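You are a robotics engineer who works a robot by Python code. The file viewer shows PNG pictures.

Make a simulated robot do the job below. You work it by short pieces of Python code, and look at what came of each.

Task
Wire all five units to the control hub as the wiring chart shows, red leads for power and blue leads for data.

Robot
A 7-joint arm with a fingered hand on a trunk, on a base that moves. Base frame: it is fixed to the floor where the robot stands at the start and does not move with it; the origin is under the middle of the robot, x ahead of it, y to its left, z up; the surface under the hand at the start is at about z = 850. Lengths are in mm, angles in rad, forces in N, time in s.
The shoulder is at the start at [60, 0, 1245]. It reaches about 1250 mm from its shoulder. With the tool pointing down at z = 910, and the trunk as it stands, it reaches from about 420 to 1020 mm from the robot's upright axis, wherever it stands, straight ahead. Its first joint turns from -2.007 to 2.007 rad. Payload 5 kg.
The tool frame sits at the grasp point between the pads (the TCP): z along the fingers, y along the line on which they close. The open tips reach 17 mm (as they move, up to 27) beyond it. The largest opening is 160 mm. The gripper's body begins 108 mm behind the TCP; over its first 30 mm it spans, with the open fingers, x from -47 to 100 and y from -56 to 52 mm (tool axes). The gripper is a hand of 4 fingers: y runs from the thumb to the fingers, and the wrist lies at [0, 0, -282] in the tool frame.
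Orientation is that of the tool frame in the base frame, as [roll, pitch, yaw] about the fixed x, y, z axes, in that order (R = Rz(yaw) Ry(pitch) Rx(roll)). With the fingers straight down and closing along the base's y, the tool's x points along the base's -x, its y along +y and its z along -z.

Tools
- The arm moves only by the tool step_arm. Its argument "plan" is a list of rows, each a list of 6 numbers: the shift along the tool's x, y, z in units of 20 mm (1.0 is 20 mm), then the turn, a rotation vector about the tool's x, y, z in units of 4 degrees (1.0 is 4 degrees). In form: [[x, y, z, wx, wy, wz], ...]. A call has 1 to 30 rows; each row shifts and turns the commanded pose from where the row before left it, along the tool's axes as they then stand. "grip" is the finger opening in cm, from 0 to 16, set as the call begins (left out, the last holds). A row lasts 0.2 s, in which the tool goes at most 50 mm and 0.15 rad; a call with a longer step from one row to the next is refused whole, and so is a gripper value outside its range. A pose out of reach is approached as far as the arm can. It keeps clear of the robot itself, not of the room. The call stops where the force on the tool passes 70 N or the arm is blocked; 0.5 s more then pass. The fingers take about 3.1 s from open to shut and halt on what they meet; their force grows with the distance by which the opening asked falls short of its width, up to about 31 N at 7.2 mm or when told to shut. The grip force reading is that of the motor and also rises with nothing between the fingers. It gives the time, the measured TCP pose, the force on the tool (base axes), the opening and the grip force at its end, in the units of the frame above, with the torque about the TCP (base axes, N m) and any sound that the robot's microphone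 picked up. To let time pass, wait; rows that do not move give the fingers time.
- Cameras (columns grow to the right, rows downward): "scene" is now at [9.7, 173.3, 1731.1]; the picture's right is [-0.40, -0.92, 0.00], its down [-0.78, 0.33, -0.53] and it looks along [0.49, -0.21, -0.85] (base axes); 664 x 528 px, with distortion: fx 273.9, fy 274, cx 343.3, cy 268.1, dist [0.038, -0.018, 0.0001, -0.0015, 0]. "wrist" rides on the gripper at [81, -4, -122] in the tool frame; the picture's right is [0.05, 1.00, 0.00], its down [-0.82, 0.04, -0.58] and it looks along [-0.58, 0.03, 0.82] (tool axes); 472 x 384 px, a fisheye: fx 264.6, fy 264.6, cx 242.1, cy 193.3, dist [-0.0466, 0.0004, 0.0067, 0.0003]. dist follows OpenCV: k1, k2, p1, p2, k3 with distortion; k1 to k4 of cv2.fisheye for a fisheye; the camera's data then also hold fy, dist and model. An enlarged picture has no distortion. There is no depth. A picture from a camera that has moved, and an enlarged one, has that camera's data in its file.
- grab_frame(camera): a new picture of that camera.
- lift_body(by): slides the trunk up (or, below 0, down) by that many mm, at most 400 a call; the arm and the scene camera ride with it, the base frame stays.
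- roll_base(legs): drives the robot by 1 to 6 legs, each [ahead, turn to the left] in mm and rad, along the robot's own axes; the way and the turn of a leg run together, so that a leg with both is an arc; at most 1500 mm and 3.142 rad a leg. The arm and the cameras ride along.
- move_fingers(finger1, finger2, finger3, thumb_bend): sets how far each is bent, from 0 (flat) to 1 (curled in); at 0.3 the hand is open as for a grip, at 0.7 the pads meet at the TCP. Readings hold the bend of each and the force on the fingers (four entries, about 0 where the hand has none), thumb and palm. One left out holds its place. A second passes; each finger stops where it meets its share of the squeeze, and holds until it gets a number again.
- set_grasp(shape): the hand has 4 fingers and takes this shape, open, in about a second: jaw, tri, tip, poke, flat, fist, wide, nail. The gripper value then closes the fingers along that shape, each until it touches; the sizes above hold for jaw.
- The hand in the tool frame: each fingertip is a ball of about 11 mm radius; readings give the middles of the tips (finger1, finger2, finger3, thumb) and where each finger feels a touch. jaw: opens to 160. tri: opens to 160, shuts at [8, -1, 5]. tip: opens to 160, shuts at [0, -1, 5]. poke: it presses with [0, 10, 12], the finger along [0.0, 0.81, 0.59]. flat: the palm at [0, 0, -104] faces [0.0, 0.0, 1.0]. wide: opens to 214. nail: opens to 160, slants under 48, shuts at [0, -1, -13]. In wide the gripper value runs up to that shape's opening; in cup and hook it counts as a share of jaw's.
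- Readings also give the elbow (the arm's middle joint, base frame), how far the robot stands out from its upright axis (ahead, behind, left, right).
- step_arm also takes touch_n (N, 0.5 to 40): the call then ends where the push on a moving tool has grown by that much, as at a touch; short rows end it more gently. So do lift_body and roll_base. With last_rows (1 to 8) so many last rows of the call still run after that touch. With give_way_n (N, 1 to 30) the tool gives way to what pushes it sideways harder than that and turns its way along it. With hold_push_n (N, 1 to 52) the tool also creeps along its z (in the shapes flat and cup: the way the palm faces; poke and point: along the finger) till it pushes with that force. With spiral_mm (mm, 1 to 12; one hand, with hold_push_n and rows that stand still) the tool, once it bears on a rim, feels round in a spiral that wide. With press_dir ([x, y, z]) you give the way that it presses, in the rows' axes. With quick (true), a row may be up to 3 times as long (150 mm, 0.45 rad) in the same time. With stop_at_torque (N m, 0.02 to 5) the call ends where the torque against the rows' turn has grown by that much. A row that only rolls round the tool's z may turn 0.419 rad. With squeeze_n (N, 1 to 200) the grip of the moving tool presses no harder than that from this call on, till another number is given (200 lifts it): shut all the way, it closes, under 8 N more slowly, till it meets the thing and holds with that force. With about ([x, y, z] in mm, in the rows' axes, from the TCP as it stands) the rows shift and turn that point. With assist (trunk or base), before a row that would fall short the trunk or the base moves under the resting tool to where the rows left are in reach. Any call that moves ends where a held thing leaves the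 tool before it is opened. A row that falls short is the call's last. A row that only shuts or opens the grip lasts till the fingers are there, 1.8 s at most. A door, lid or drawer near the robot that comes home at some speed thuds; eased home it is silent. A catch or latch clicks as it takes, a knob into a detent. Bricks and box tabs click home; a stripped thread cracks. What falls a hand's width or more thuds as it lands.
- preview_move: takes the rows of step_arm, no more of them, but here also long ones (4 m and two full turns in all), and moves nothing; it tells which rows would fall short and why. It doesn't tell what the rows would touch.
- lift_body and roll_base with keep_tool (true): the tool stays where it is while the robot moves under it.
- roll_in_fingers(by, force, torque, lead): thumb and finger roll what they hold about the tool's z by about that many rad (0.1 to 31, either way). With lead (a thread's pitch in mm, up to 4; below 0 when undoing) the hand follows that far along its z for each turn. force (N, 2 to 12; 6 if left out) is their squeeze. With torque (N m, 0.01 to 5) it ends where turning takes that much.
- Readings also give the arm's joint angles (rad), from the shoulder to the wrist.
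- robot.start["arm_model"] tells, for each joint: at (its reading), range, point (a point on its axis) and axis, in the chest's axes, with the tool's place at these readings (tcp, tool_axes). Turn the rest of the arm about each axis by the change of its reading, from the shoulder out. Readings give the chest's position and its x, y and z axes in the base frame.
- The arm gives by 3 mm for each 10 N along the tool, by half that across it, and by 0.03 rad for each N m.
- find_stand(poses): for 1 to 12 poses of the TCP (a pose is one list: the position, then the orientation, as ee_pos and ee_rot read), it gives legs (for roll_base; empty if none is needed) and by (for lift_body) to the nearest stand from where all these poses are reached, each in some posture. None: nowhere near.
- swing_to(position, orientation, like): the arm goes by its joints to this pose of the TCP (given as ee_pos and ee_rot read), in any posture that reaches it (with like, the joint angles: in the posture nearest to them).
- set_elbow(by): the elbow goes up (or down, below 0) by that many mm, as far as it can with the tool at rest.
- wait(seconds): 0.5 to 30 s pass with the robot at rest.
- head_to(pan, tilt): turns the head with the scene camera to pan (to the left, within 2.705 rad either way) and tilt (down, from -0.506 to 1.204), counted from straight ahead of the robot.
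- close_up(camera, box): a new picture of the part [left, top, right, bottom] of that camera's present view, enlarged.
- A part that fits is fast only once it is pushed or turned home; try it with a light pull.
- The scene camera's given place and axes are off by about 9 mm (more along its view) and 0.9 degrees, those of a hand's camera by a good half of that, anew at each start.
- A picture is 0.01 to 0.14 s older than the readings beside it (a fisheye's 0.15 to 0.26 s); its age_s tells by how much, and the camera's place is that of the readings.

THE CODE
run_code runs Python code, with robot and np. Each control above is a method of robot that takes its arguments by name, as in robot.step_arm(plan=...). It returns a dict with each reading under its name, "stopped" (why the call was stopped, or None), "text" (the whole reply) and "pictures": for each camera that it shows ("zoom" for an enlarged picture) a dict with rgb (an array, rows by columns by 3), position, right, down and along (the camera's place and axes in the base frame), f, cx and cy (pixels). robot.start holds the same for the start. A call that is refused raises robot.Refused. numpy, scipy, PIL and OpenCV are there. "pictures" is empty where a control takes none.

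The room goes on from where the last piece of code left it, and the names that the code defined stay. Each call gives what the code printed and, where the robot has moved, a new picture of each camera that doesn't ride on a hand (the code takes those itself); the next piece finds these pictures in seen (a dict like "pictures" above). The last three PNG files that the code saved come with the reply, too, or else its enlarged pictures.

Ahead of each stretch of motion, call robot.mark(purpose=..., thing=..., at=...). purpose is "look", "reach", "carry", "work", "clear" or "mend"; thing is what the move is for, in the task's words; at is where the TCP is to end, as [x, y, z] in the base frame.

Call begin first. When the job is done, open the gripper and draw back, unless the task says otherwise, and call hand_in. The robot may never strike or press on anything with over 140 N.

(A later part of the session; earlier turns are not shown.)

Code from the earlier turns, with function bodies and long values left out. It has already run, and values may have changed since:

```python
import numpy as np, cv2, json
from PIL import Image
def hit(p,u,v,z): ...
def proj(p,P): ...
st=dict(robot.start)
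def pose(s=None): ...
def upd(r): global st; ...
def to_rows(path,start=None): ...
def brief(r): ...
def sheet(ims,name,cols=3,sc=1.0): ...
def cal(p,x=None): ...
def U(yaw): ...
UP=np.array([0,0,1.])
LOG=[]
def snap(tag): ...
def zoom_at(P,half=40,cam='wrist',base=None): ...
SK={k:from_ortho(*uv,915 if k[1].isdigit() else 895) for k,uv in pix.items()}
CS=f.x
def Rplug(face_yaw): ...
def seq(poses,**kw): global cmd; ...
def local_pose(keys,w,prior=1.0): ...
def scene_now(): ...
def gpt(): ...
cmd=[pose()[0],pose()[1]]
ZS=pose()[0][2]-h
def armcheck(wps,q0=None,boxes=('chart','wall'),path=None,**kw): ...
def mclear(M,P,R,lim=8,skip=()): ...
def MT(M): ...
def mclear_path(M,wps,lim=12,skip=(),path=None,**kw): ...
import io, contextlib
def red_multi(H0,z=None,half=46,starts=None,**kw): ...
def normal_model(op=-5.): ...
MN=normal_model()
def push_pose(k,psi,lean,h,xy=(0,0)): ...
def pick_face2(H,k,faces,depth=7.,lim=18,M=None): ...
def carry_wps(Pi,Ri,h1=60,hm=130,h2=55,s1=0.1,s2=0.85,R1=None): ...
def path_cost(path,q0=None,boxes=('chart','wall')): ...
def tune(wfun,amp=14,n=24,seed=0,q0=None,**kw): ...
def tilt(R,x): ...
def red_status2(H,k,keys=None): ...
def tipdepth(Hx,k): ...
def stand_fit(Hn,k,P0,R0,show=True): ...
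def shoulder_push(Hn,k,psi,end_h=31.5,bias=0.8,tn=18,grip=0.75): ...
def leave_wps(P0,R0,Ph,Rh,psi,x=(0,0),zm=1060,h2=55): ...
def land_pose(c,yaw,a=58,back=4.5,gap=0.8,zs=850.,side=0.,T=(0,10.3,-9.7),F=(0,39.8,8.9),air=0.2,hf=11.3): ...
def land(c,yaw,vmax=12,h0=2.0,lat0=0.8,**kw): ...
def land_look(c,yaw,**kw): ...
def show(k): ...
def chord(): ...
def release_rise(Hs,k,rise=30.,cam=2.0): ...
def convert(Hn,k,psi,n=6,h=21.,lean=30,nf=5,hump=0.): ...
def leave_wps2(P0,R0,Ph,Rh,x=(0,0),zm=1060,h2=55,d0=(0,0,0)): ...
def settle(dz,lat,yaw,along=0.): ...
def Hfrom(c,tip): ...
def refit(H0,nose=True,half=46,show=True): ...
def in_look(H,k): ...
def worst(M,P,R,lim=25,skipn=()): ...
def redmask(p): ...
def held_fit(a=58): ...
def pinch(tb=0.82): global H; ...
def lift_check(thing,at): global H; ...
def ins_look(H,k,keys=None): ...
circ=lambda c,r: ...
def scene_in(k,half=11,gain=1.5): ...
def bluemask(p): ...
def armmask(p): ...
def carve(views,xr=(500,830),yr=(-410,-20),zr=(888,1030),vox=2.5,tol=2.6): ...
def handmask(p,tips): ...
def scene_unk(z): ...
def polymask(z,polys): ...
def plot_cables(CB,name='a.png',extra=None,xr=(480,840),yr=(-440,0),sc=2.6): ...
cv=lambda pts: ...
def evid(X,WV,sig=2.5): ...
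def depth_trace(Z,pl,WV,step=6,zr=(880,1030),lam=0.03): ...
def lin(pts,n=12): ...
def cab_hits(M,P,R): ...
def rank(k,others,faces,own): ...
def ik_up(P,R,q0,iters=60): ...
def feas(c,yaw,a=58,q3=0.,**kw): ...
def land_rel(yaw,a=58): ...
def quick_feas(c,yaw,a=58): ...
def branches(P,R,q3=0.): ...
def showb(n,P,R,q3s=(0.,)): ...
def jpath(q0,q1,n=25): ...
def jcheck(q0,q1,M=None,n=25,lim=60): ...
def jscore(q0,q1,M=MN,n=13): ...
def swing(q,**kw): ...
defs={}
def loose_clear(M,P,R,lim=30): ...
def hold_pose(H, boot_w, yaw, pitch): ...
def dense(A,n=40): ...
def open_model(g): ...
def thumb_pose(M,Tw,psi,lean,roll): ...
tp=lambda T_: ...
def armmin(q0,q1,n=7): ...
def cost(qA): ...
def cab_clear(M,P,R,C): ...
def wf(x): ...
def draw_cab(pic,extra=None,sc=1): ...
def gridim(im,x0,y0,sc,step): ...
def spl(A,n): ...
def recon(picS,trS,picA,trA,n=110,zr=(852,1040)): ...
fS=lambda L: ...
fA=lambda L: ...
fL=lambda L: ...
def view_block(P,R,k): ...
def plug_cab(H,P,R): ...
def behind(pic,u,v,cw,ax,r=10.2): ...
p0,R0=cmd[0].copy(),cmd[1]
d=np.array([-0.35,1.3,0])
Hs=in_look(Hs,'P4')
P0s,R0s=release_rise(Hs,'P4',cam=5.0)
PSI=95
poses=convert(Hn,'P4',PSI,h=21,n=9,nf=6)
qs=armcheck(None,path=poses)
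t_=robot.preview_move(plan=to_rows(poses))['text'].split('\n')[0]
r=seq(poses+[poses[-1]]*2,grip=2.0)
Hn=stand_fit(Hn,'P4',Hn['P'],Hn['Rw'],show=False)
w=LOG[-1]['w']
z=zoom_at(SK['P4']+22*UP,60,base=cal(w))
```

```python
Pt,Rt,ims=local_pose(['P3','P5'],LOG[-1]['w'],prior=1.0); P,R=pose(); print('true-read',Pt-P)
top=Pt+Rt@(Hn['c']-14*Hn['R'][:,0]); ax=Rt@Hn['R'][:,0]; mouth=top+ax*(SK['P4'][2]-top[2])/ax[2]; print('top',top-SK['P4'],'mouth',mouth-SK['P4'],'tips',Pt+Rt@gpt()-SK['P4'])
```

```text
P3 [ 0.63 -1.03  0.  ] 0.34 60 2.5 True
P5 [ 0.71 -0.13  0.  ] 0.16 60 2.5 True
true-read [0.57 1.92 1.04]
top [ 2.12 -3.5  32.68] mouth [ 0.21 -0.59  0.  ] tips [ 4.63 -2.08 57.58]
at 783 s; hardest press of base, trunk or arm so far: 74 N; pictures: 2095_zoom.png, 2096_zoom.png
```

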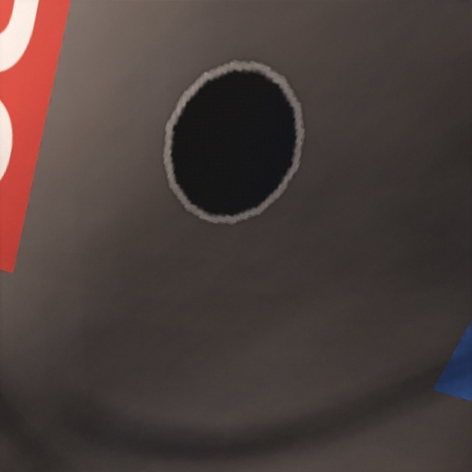

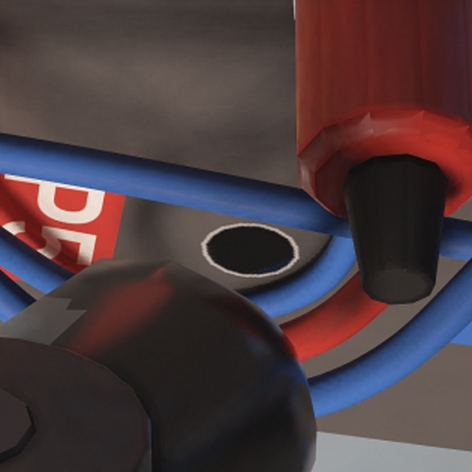

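```python
def push_true(k,psi,top,g,end_h=29.5,bias=0.3,tn=19,grip=0.75):
    # top: plug top, g: tips' middle, both relative to the true socket
    p0,R0=cmd[0].copy(),cmd[1]; a=top*[1,1,0]+bias*U(psi); b=bias*U(psi); hc=top[2]+7.5; pts=[]
    n1=max(2,int(np.ceil((g[2]-hc-1)/4.0)))
    for i in range(1,n1+1): s=min(1,i/max(1,n1-1)); pts.append(g*[1,1,0]+(a-g*[1,1,0])*s+UP*(g[2]+(hc+1-g[2])*i/n1))
    n2=int(np.ceil((hc+1-end_h)/1.8))
    for i in range(1,n2+1): s=min(1,max(0,(i-1)/4)); pts.append(a+(b-a)*s+UP*(hc+1+(end_h-hc-1)*i/n2))
    r=seq([(p0+q-g,R0) for q in pts],grip=grip,touch_n=tn); P,R=pose(); print('tips mid',(P+R@gpt()-SK[k]).round(1))
    if st.get('touch') and st['touch'][1] is not None and st['touch'][3] is not None: print('contacts',[(P+R@np.array(st['touch'][i])-SK[k]).round(1) for i in (1,3)])
    w=snap('pushed '+k); sheet([w,zoom_at(SK[k]+18*UP,46,base=cal(w)),zoom_at(SK[k]+3*UP,24,base=cal(w))],'a.png',3); return r
r=push_true('P4',PSI,np.array([2.0,-3.0,33.6]),Pt+Rt@gpt()-SK['P4'],end_h=28.5)
```

```text
t 786.2 stop None pos [696.3, -179.3, 945.7] F [-0.6, -0.4, 6.9] T [0.02, -0.01, -0.03] q [-0.618, 1.333, -0.904, 1.826, 1.002, 0.426, -0.792]
   bend [0.02, 0.67, 0.05, 0.68] ff [0.0, 4.2, 0.0, 0.1, 4.9, 0.1] tips [-0.1, 17.1, 7.6] [1.0, -17.4, 5.0] err [ 1.41 -0.85  2.85] [ 0.   -0.28  0.1 ]
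   >> touch: [-, [1.4, 9.3, 5.4], -, [1.0, -8.2, 5.5]]
   >> joints allow a turn about the tool's z of: [4.014, -4.014]
   >> hardest press of base, trunk or arm so far: 74 N
   >> stops so far: 1
tips mid [ 1.7 -1.9 28.7]
contacts [array([10.1,  0.1, 29.1]), array([-7.3, -1.8, 29.1])]
at 786 s; hardest press of base, trunk or arm so far: 74 N; pictures: scene, a.png
```

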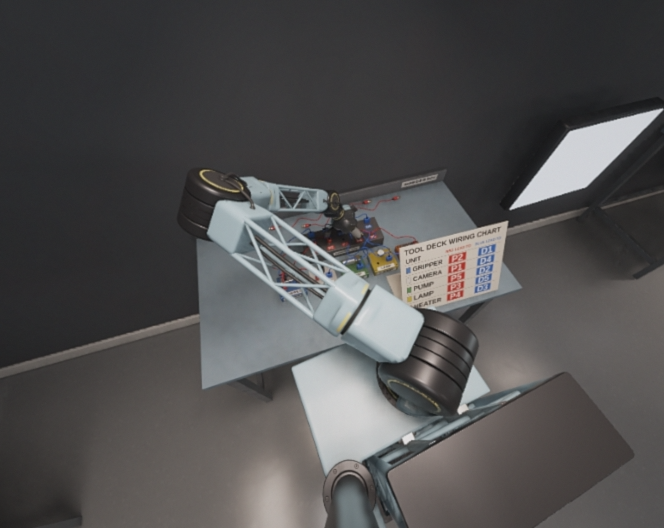

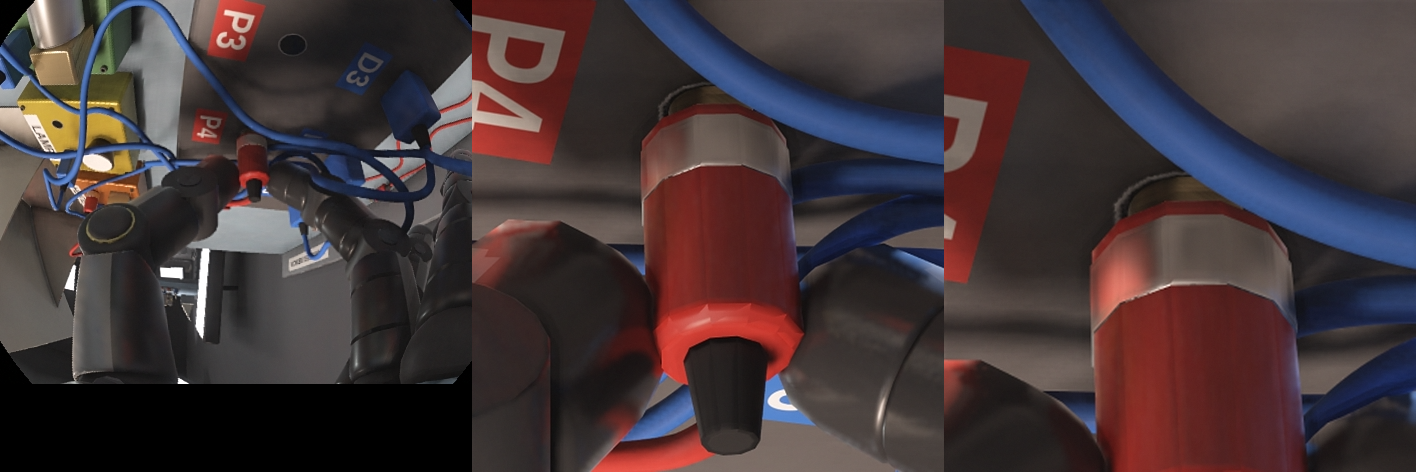

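```python
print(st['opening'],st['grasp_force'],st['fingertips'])
P,R=pose(); Mq=normal_model(op=12.)
for dz in (0,5,8): print(dz,dict(sorted(mclear(MT(Mq),P-UP*dz,R,lim=14).items(),key=lambda x:x[1])))
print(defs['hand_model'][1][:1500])
```

```text
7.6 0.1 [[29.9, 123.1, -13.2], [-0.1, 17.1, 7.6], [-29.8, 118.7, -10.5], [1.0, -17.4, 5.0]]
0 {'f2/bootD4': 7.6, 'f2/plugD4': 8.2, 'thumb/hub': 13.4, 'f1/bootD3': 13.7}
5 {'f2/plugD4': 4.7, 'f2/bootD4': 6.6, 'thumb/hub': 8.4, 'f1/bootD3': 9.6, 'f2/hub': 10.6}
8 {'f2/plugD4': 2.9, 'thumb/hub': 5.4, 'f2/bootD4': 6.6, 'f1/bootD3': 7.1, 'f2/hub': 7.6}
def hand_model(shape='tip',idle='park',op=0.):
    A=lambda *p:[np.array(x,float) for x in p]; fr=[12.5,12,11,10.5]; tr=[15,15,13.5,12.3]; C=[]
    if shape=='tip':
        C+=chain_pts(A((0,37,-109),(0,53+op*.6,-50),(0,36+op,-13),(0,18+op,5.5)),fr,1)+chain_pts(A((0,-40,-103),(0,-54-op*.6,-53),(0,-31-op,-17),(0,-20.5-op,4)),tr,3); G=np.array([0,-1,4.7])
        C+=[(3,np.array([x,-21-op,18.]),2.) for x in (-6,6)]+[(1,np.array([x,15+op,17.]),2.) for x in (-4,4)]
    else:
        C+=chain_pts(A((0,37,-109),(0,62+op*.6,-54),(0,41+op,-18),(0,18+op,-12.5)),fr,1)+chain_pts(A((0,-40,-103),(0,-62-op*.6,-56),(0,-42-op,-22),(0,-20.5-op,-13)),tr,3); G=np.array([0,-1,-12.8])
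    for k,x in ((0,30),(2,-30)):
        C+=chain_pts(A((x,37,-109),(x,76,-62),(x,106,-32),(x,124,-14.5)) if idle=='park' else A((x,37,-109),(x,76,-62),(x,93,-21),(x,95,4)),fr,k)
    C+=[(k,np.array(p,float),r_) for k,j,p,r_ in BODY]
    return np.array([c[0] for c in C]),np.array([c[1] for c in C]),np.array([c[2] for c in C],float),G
at 786 s; hardest press of base, trunk or arm so far: 74 N; pictures: none, as the robot has not moved
```

```python
p0,R0=cmd[0].copy(),cmd[1]; d=np.array([-1.6,0,1.2])
r=seq([(p0+d*0.5,R0),(p0+d,R0),(p0+d,R0),(p0+d,R0)],grip=0.0,squeeze_n=30); print(st['opening'],st['grasp_force'],st['fingertips'])
P,R=pose(); print('tips mid',(P+R@gpt()-SK['P4']).round(1))
w=snap('sq'); sheet([w,zoom_at(SK['P4']+18*UP,46,base=cal(w))],'a.png',2)
```

```text
t 787.4 stop None pos [695.0, -179.8, 946.0] F [2.45, -2.75, 1.94] T [-0.01, -0.16, -0.04] q [-0.616, 1.33, -0.901, 1.831, 1.005, 0.417, -0.794]
   bend [0.21, 0.67, 0.22, 0.68] ff [0.0, 27.9, 0.0, 0.1, 27.6, 0.0] tips [-0.2, 15.6, 6.7] [-0.1, -15.5, 4.9] err [ 1.71 -1.35  1.95] [-0.04 -0.53  0.01]
   >> touch: [-, [1.5, 10.0, 4.5], -, [0.6, -6.6, 3.5]]
   >> joints allow a turn about the tool's z of: [4.014, -4.014]
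   >> hardest press of base, trunk or arm so far: 74 N
   >> stops so far: 1
8.0 30.4 [[29.4, 102.1, 1.9], [-0.2, 15.6, 6.7], [-29.9, 101.1, 2.0], [-0.1, -15.5, 4.9]]
tips mid [ 0.7 -2.6 29.8]
at 787 s; hardest press of base, trunk or arm so far: 74 N; pictures: scene, a.png
```

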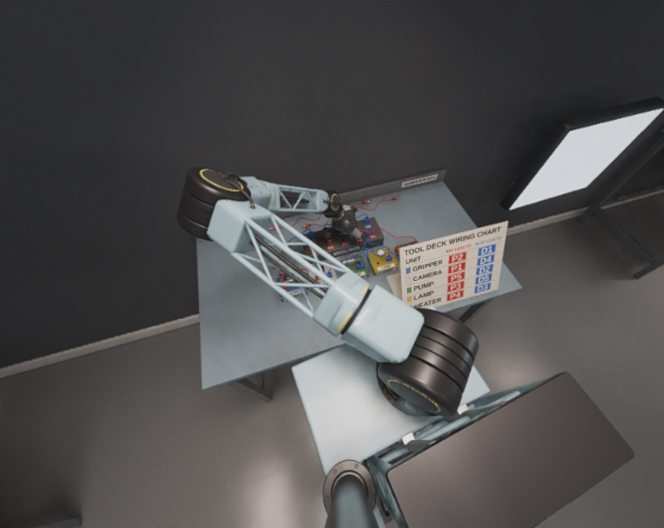

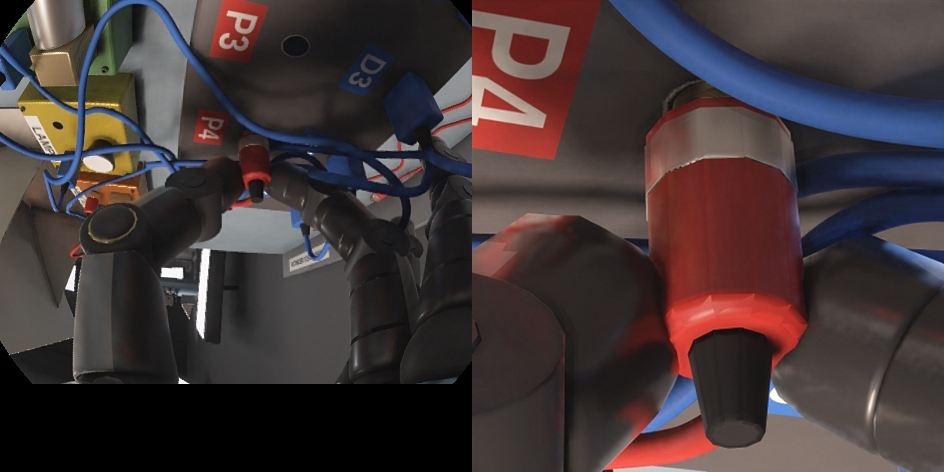

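```python
p0,R0=cmd[0].copy(),cmd[1]; d=np.array([0.0,-0.3,0])
r=seq([(p0+d*min(1,i/2)-UP*1.5*i,R0) for i in range(1,9)],touch_n=21)
P,R=pose(); print('tips mid',(P+R@gpt()-SK['P4']).round(1))
w=snap('pushed P4'); sheet([w,zoom_at(SK['P4']+18*UP,46,base=cal(w)),zoom_at(SK['P4']+3*UP,24,base=cal(w))],'a.png',3)
```

```text
t 789.6 stop stopped in row 8: the force on the tool changed by as much as was asked; the commanded pose now lies on the row's line, as far along as the tool got pos [696.1, -180.7, 944.1] F [0.1, -0.9, 4.1] T [-0.01, -0.1, -0.02] q [-0.611, 1.328, -0.895, 1.829, 0.998, 0.414, -0.792]
   bend [0.26, 0.68, 0.24, 0.68] ff [0.0, 28.8, 0.1, 0.0, 32.4, 0.0] tips [0.3, 15.9, 6.0] [-0.1, -15.5, 4.9] err [0. 0. 0.] [ 0.01 -0.33  0.01]
   >> touch: [-, [1.8, 10.0, 5.1], -, [1.3, -7.3, 3.7]]
   >> joints allow a turn about the tool's z of: [4.014, -4.014]
   >> hardest press of base, trunk or arm so far: 74 N
   >> stops so far: 1
   >> stopped in row 8: the force on the tool changed by as much as was asked; the commanded pose now lies on the row's line, as far along as the tool got
tips mid [ 1.9 -3.1 28.1]
at 790 s; hardest press of base, trunk or arm so far: 74 N; pictures: scene, a.png
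```

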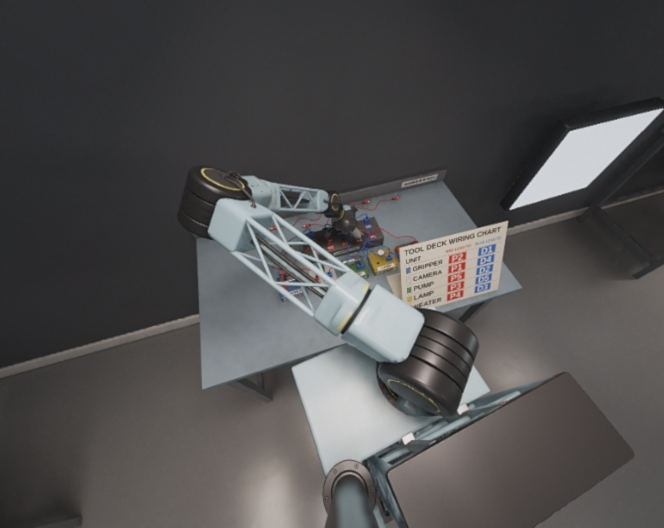

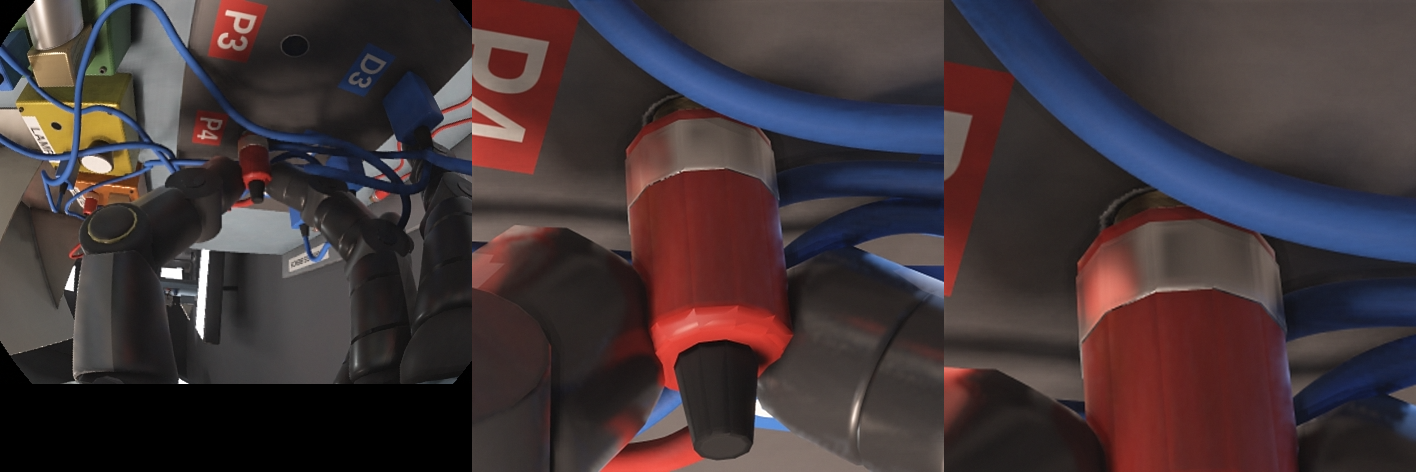

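```python
w=LOG[-1]['w']; Pt,Rt,ims=local_pose(['P3'],w,prior=1.0); P,R=pose(); print('true-read',Pt-P)
Rp=Rplug(PSI); H0=dict(kind='red',R=Rt.T@Rp,c=Rt.T@(SK['P4']+[1.2,-0.5,18.5]-Pt))
with contextlib.redirect_stdout(io.StringIO()):
    Hq=red_multi(H0,nose=False,starts=((0,0,0),(0,-6,0),(0,6,0),(0,0,6),(0,0,-6),(2,0,0),(-2,0,0),(2,0,-6),(-2,0,6),(2,0,6),(-2,0,-6)))
top=Pt+Rt@(Hq['c']-14*Hq['R'][:,0]); ax=Rt@Hq['R'][:,0]; mouth=top+ax*(SK['P4'][2]-top[2])/ax[2]; print('inl',Hq['inl'],'top',top-SK['P4'],'mouth',mouth-SK['P4'],'lean',np.degrees(-ax[:2]),'tips',Pt+Rt@gpt()-SK['P4'])
S=scene_now(); z=cal(zoom_at(SK['P4']+[0,0,10],13,'scene',base=S),CS); im=np.ascontiguousarray(np.clip(np.asarray(z['rgb']).astype(float)*1.7,0,255).astype(np.uint8))
sheet([Hq['im'],im],'a.png',2,sc=1.2)
```

```text
P3 [-0.81 -2.48  0.  ] 0.37 60 2.5 True
true-read [-0.37  1.46 -0.51]
inl 73.65690648283481 top [ 2.51  0.83 30.45] mouth [ 0.62 -0.37  0.  ] lean [3.53 2.27] tips [ 1.52 -1.68 27.54]
at 790 s; hardest press of base, trunk or arm so far: 74 N; pictures: a.png
```

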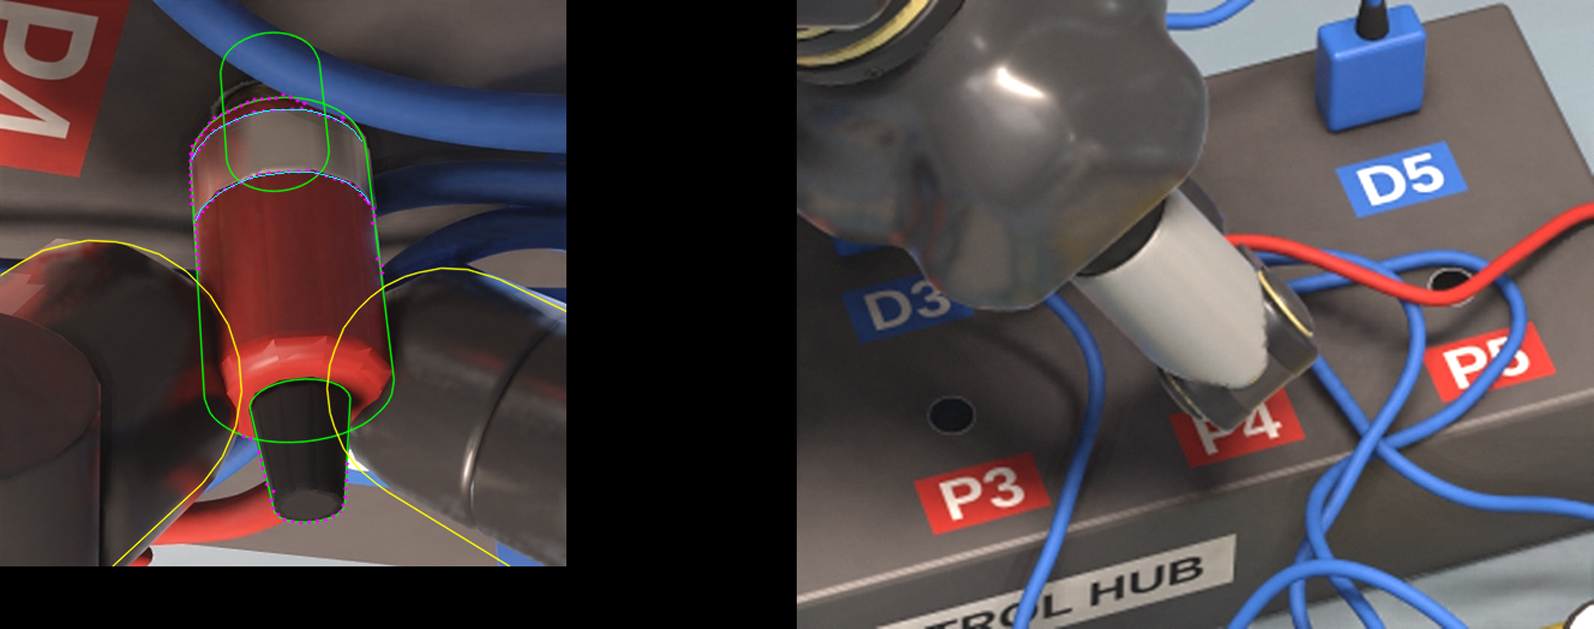

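```python
robot.mark(purpose='mend',thing='red plug in hub socket P4 did not go home: take it by the shoulders again',at=[float(v) for v in push_pose('P4',95,30,31.)[0]])
p0,R0=cmd[0].copy(),cmd[1]; d=np.array([-1.3,1.6,0])
r=seq([(p0+UP*0.6,R0),(p0+UP*0.9,R0),(p0+UP*1.2,R0),(p0+d*0.5+UP*4,R0),(p0+d+UP*11,R0),(p0+d+UP*17,R0),(p0+d+UP*17,R0)],grip=2.2)
def true_fit(k,psi,keys,prior=1.0,h=18.5):
    w=snap('tf'); Pt,Rt,ims=local_pose(keys,w,prior=prior); P,R=pose(); H0=dict(kind='red',R=Rt.T@Rplug(psi),c=Rt.T@(SK[k]+[0,0,h]-Pt))
    with contextlib.redirect_stdout(io.StringIO()):
        Hq=red_multi(H0,nose=False,starts=((0,0,0),(0,-6,0),(0,6,0),(0,0,6),(0,0,-6),(2,0,0),(-2,0,0),(2,0,-6),(-2,0,6),(2,0,6),(-2,0,-6)))
    top=Pt+Rt@(Hq['c']-14*Hq['R'][:,0]); ax=Rt@Hq['R'][:,0]; mouth=top+ax*(SK[k][2]-top[2])/ax[2]; g=Pt+Rt@gpt()-SK[k]
    print('true-read',(Pt-P).round(1),'inl %.0f'%Hq['inl'],'top',(top-SK[k]).round(1),'mouth',(mouth-SK[k])[:2].round(1),'lean',np.degrees(-ax[:2]).round(1),'tips',g.round(1))
    z=zoom_at(SK[k]+14*UP,50,base=cal(w)); sheet([w,Hq['im'],np.clip(np.asarray(z['rgb'])*1.7,0,255)],'a.png',3); return top-SK[k],g,Hq
top,g,Hq=true_fit('P4',PSI,['P3'])
```

```text
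t 792.5 stop None pos [693.7, -178.7, 961.0] F [-0.1, 0.9, -0.1] T [0.04, 0.0, 0.02] q [-0.623, 1.304, -0.909, 1.848, 0.979, 0.424, -0.789]
   bend [0.01, 0.64, 0.03, 0.64] ff [0.0, 0.0, 0.1, 0.0, 0.0, 0.0] tips [0.5, 22.3, 6.8] [0.3, -23.5, 4.6] err [-1.1  0.4 -0.1] [ 0.06 -0.27  0.04]
   >> joints allow a turn about the tool's z of: [4.014, -4.014]
   >> hardest press of base, trunk or arm so far: 74 N
   >> stops so far: 1
P3 [-0.13 -2.69  0.  ] 0.28 60 2.5 True
true-read [-1.1  3.2 -0.4] inl 113 top [ 0.4  0.7 31.6] mouth [ 0.  -0.1] lean [0.7 1.3] tips [-2.4  2.1 44.2]
at 793 s; hardest press of base, trunk or arm so far: 74 N; pictures: scene, a.png
```

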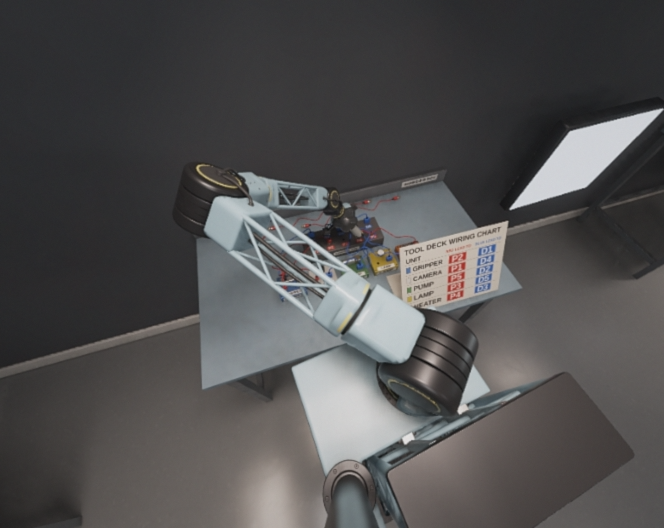

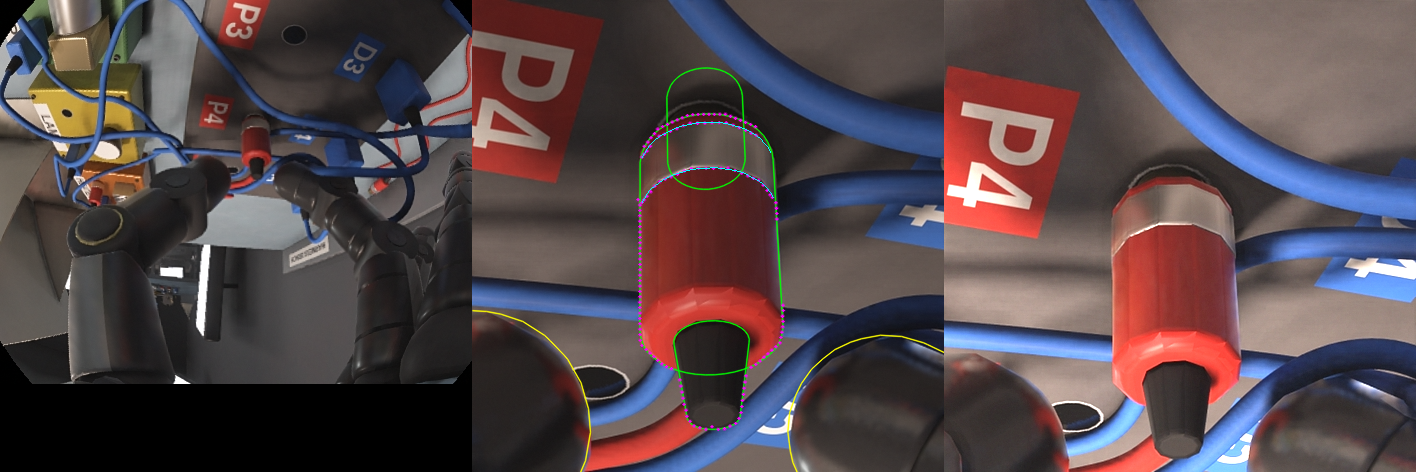

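```python
S=scene_now(); zS=cal(zoom_at(SK['P4']+[0,-15,10],17,'scene',base=S),CS); Image.fromarray(gridim(np.clip(cv2.resize(np.asarray(zS['rgb']).astype(np.uint8),None,fx=1.8,fy=1.8,interpolation=cv2.INTER_CUBIC)*1.5,0,255).astype(np.uint8),0,0,1,100)).save('b.png')
w=LOG[-1]['w']; zW=zoom_at(SK['P4']+[15,-10,10],100,base=cal(w)); Image.fromarray(gridim(np.clip(cv2.resize(np.asarray(zW['rgb']).astype(np.uint8),None,fx=2.2,fy=2.2,interpolation=cv2.INTER_CUBIC)*1.6,0,255).astype(np.uint8),0,0,1,100)).save('a.png')
```

```text
at 793 s; hardest press of base, trunk or arm so far: 74 N; pictures: b.png, a.png
```

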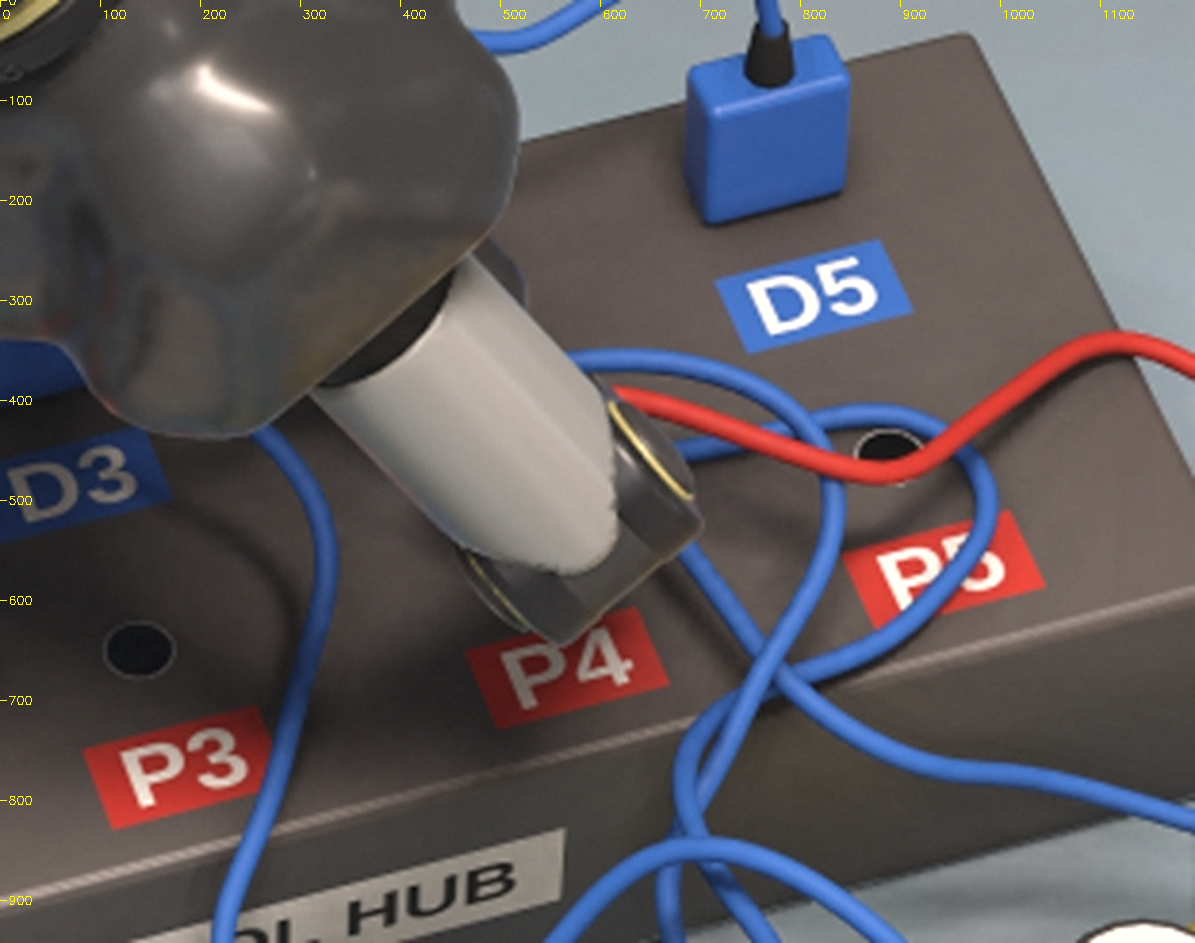

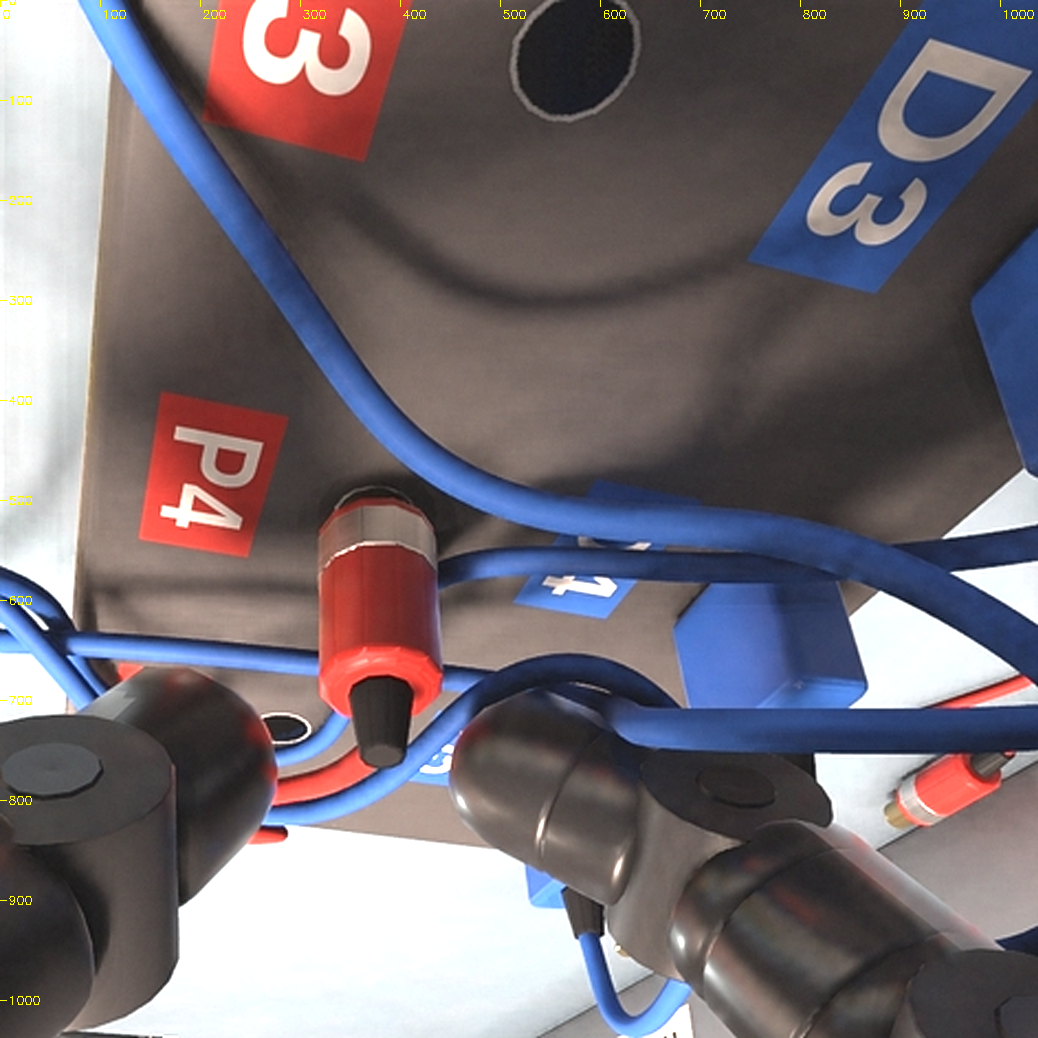

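```python
Pt,Rt,ims=local_pose(['P3'],w,prior=1.0); P,R=pose(); dP=Pt-P; print(dP)
zWc=dict(zW) ; zWc=cal(zW); zWc['position']=zWc['position']+dP
im=np.ascontiguousarray(np.clip(cv2.resize(np.asarray(zW['rgb']).astype(np.uint8),None,fx=4.4,fy=4.4,interpolation=cv2.INTER_CUBIC)*1.6,0,255).astype(np.uint8))
for r_,h_,c_ in ((6.2,0,(0,255,0)),(8.4,3.6,(255,255,0)),(10.2,1.8,(255,0,255))):
    for u,v in proj(zWc,[SK['P4']+r_*U(a)+h_*UP for a in range(0,360,6)]): cv2.circle(im,(int((u+.5)*4.4),int((v+.5)*4.4)),2,c_,-1)
Image.fromarray(im[850:1650,450:1350]).save('a.png')
for uv in ((600,562),(520,560),(470,564),(442,572),(345,715),(310,748),(280,756)):
    print(uv,[(h,(hit(zWc,(uv[0]+.5)/2.2-.5,(uv[1]+.5)/2.2-.5,911.3+h)-SK['P4'])[:2].round(1).tolist()) for h in (1.8,6,12,20)])
for uv in ((680,450),(750,437),(870,412),(950,440),(985,490)):
    print('scene',uv,[(h,(hit(zS,(uv[0]+.5)/1.8-.5,(uv[1]+.5)/1.8-.5,911.3+h)-SK['P4'])[:2].round(1).tolist()) for h in (1.8,6,12,20)])
print(proj(zS,[SK['P3'],SK['P4'],SK['P5']])*1.8)
```

```text
P3 [-0.14 -2.68  0.  ] 0.38 60 2.5 True
[-1.1   3.19 -0.4 ]
(600, 562) [(1.8, [34.7, -3.1]), (6, [32.4, 1.9]), (12, [29.1, 9.0]), (20, [24.7, 18.4])]
(520, 560) [(1.8, [22.3, -4.5]), (6, [20.5, 0.5]), (12, [17.9, 7.7]), (20, [14.4, 17.2])]
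(470, 564) [(1.8, [14.9, -6.7]), (6, [13.3, -1.6]), (12, [11.1, 5.7]), (20, [8.2, 15.4])]
(442, 572) [(1.8, [11.0, -9.3]), (6, [9.6, -4.1]), (12, [7.6, 3.4]), (20, [5.0, 13.3])]
(345, 715) [(1.8, [2.7, -55.4]), (6, [1.7, -48.4]), (12, [0.1, -38.4]), (20, [-1.9, -25.1])]
(310, 748) [(1.8, [-2.4, -69.7]), (6, [-3.2, -62.2]), (12, [-4.5, -51.4]), (20, [-6.2, -37.1])]
(280, 756) [(1.8, [-8.2, -74.2]), (6, [-8.8, -66.5]), (12, [-9.7, -55.5]), (20, [-11.0, -40.8])]
scene (680, 450) [(1.8, [6.9, -33.5]), (6, [3.9, -31.8]), (12, [-0.4, -29.3]), (20, [-6.1, -26.1])]
scene (750, 437) [(1.8, [4.6, -45.4]), (6, [1.6, -43.6]), (12, [-2.7, -41.1]), (20, [-8.3, -37.8])]
scene (870, 412) [(1.8, [1.2, -66.1]), (6, [-1.8, -64.3]), (12, [-6.0, -61.7]), (20, [-11.7, -58.2])]
scene (950, 440) [(1.8, [-9.7, -75.6]), (6, [-12.6, -73.8]), (12, [-16.8, -71.1]), (20, [-22.3, -67.5])]
scene (985, 490) [(1.8, [-21.6, -76.1]), (6, [-24.5, -74.2]), (12, [-28.6, -71.5]), (20, [-34.0, -68.0])]
[[137.23 647.51]
 [515.84 550.4 ]
 [888.49 454.82]]
at 793 s; hardest press of base, trunk or arm so far: 74 N; pictures: a.png
```

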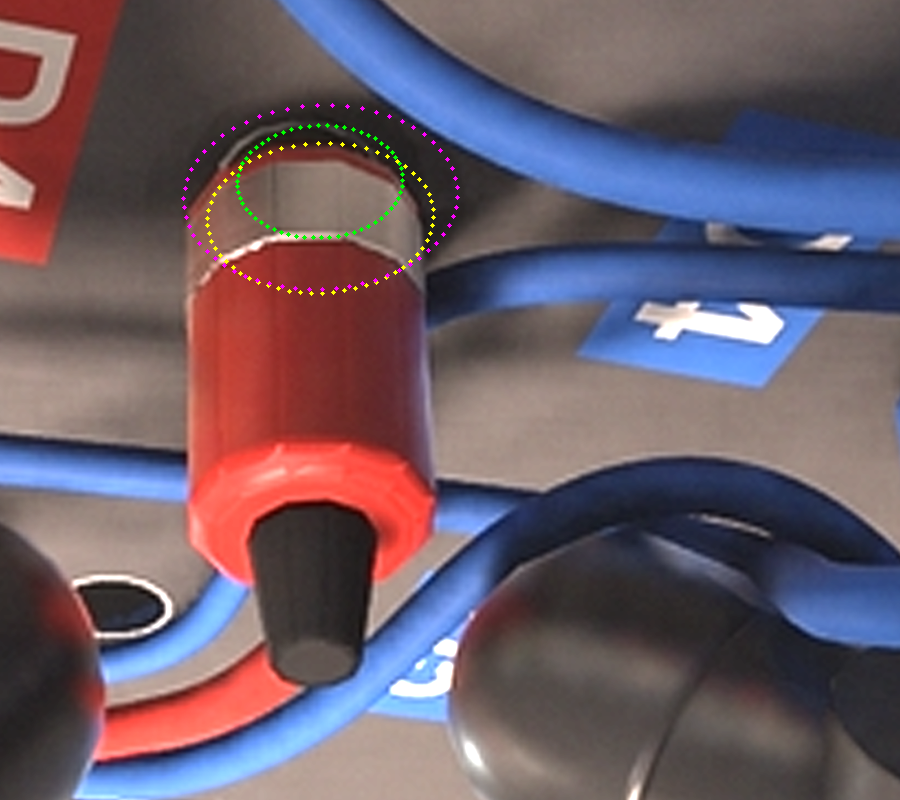

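```python
robot.mark(purpose='work',thing='press the red plug home in hub socket P4',at=[float(v) for v in push_pose('P4',95,30,31.)[0]])
p0,R0=cmd[0].copy(),cmd[1]; d=np.array([2.7,-1.0,0])
r=seq([(p0+d*0.6,R0),(p0+d-UP*0.5,R0),(p0+d-UP*1.5,R0),(p0+d-UP*2.5,R0)],grip=0.75)
top,g,Hq=true_fit('P4',PSI,['P3'])
```

```text
t 793.8 stop None pos [698.1, -180.4, 957.0] F [2.3, -0.8, -0.3] T [-0.04, -0.02, -0.02] q [-0.62, 1.311, -0.908, 1.838, 0.977, 0.428, -0.784]
   bend [0.05, 0.71, 0.06, 0.68] ff [0.0, 3.3, 0.0, 0.0, 5.6, 0.1] tips [-0.2, 10.5, 4.6] [0.2, -15.2, 3.5] err [ 0.6 -0.3 -1.6] [ 0.07 -0.37  0.16]
   >> touch: [-, [3.2, 1.9, 4.7], -, [2.3, -5.1, 2.9]]
   >> joints allow a turn about the tool's z of: [4.014, -4.014]
   >> hardest press of base, trunk or arm so far: 74 N
   >> stops so far: 1
P3 [-0.94 -0.55  0.  ] 0.45 60 2.5 True
true-read [-2.8  2.7  1.9] inl 82 top [ 0.  -0.2 32.5] mouth [-0.2 -0.8] lean [0.4 1. ] tips [-1.5  0.3 44.1]
at 794 s; hardest press of base, trunk or arm so far: 74 N; pictures: scene, a.png
```

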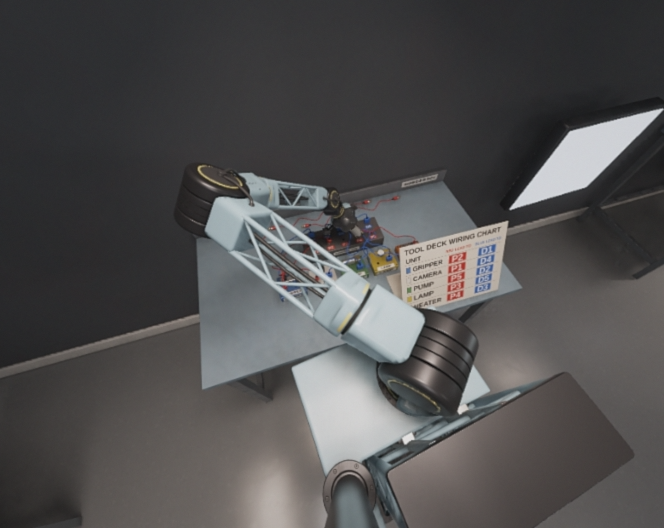

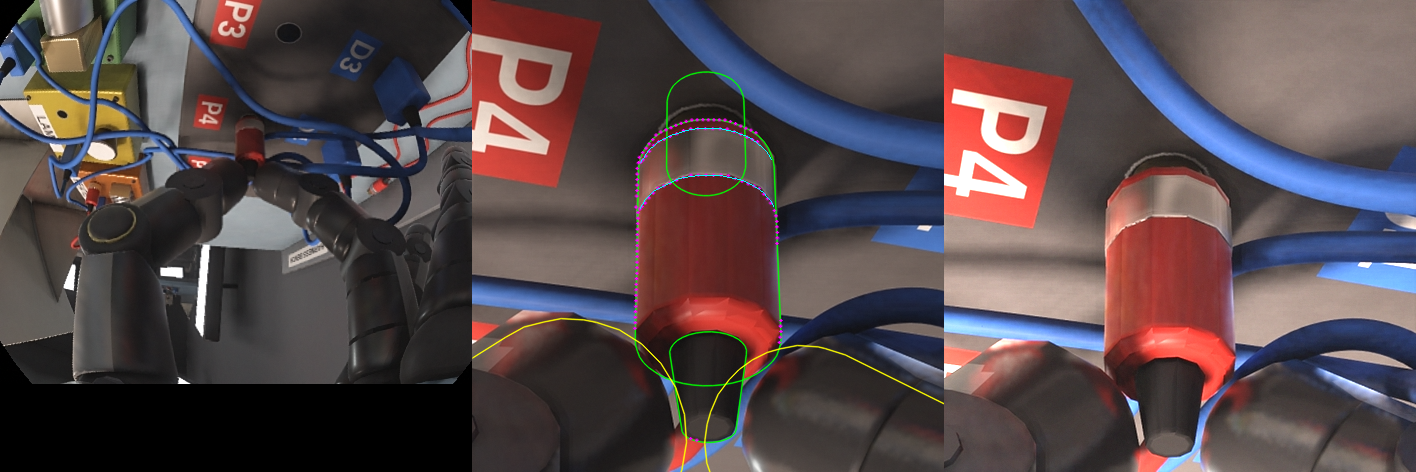

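```python
top,g,Hq=true_fit('P4',PSI,['P3'],prior=0.6)
r=robot.grab_frame(camera='wrist'); print(r['text'][:900])
```

```text
P3 [-0.95 -0.53  0.  ] 0.45 60 2.5 True
true-read [-2.3  3.  -0. ] inl 83 top [ 0.5  0.1 30.6] mouth [ 0.4 -0.5] lean [0.2 1.1] tips [-1.   0.5 42.2]
taken
at 794 s; hardest press of base, trunk or arm so far: 74 N; pictures: a.png
```

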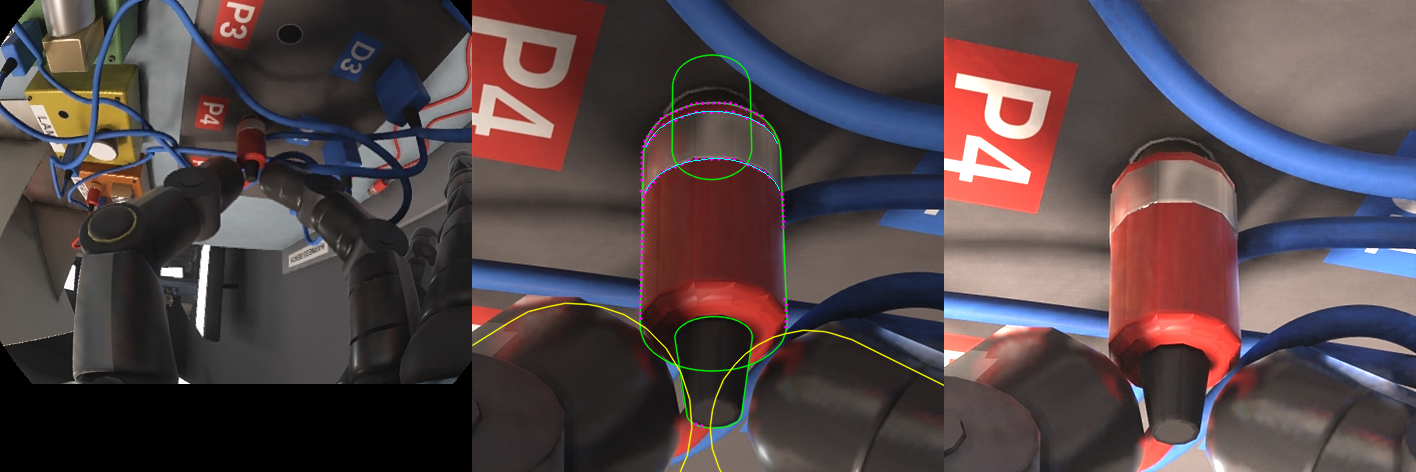

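```python
r=upd(robot.wait(seconds=0.5)); brief(r); print(st['opening'],st['grasp_force'])
top,g,Hq=true_fit('P4',PSI,['P3'],prior=0.6)
```

```text
t 794.7 stop None pos [696.4, -178.6, 957.7] F [0.21, -0.22, 0.05] T [0.03, -0.02, 0.0] q [-0.62, 1.309, -0.908, 1.84, 0.977, 0.428, -0.784]
   bend [0.01, 0.68, 0.02, 0.69] ff [0.1, 0.0, 0.0, 0.0, 0.0, 0.1] tips [0.9, 15.3, 6.6] [0.5, -16.4, 4.7] err [-1.1  1.5 -0.9] [ 0.17 -0.21  0.13]
   >> hardest press of base, trunk or arm so far: 74 N
   >> stops so far: 1
6.3 0.0
P3 [-0.63 -0.76  0.  ] 0.31 60 2.5 True
true-read [-0.8  1.4 -0.6] inl 104 top [ 0.4  0.3 31. ] mouth [ 0.3 -0.3] lean [0.2 1.1] tips [ 0.6  0.7 40.5]
at 795 s; hardest press of base, trunk or arm so far: 74 N; pictures: scene, a.png
```

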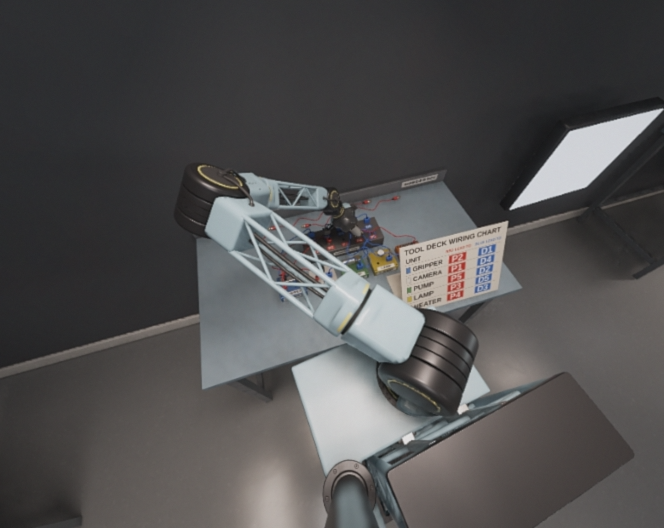

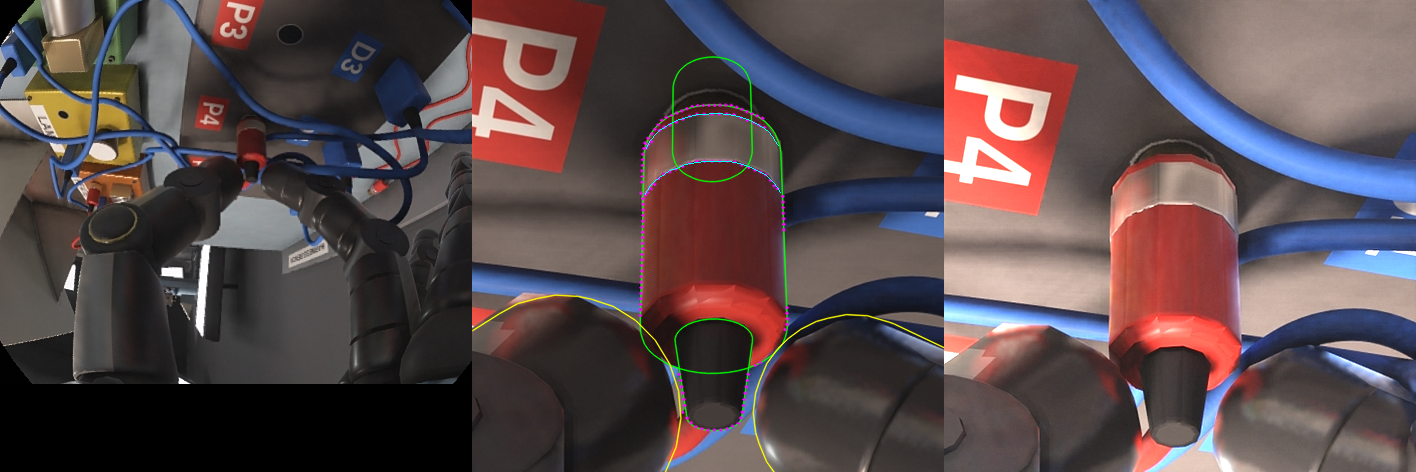

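```python
p0,R0=cmd[0].copy(),cmd[1]; d=np.array([-0.3,0.5,0])
r=seq([(p0+d+UP*0.5,R0),(p0+d+UP*0.5,R0),(p0+d,R0)],grip=0.4)
if min(st['finger forces'][1],st['finger forces'][4])>3:
    p1=cmd[0].copy(); r=seq([(p1-UP*1.7*i,R0) for i in range(1,9)],touch_n=22)
P,R=pose(); print('tips mid',(P+R@gpt()-SK['P4']).round(1))
w=snap('pushed P4'); sheet([w,zoom_at(SK['P4']+18*UP,46,base=cal(w)),zoom_at(SK['P4']+3*UP,24,base=cal(w))],'a.png',3)
```

```text
t 795.8 stop None pos [696.3, -178.7, 957.8] F [-0.8, -0.6, -1.0] T [0.04, -0.02, 0.03] q [-0.62, 1.309, -0.908, 1.84, 0.977, 0.428, -0.784]
   bend [0.01, 0.69, 0.02, 0.69] ff [0.0, 0.3, 0.0, 0.0, 0.5, 0.0] tips [0.0, 13.1, 7.1] [-0.5, -15.0, 4.4] err [-0.9  0.9 -0.8] [ 0.17 -0.21  0.13]
   >> touch: [-, -, -, [1.9, -3.7, 5.1]]
   >> joints allow a turn about the tool's z of: [4.014, -4.014]
   >> hardest press of base, trunk or arm so far: 74 N
   >> stops so far: 1
tips mid [ 1.  -1.7 41.7]
at 796 s; hardest press of base, trunk or arm so far: 74 N; pictures: scene, a.png
```

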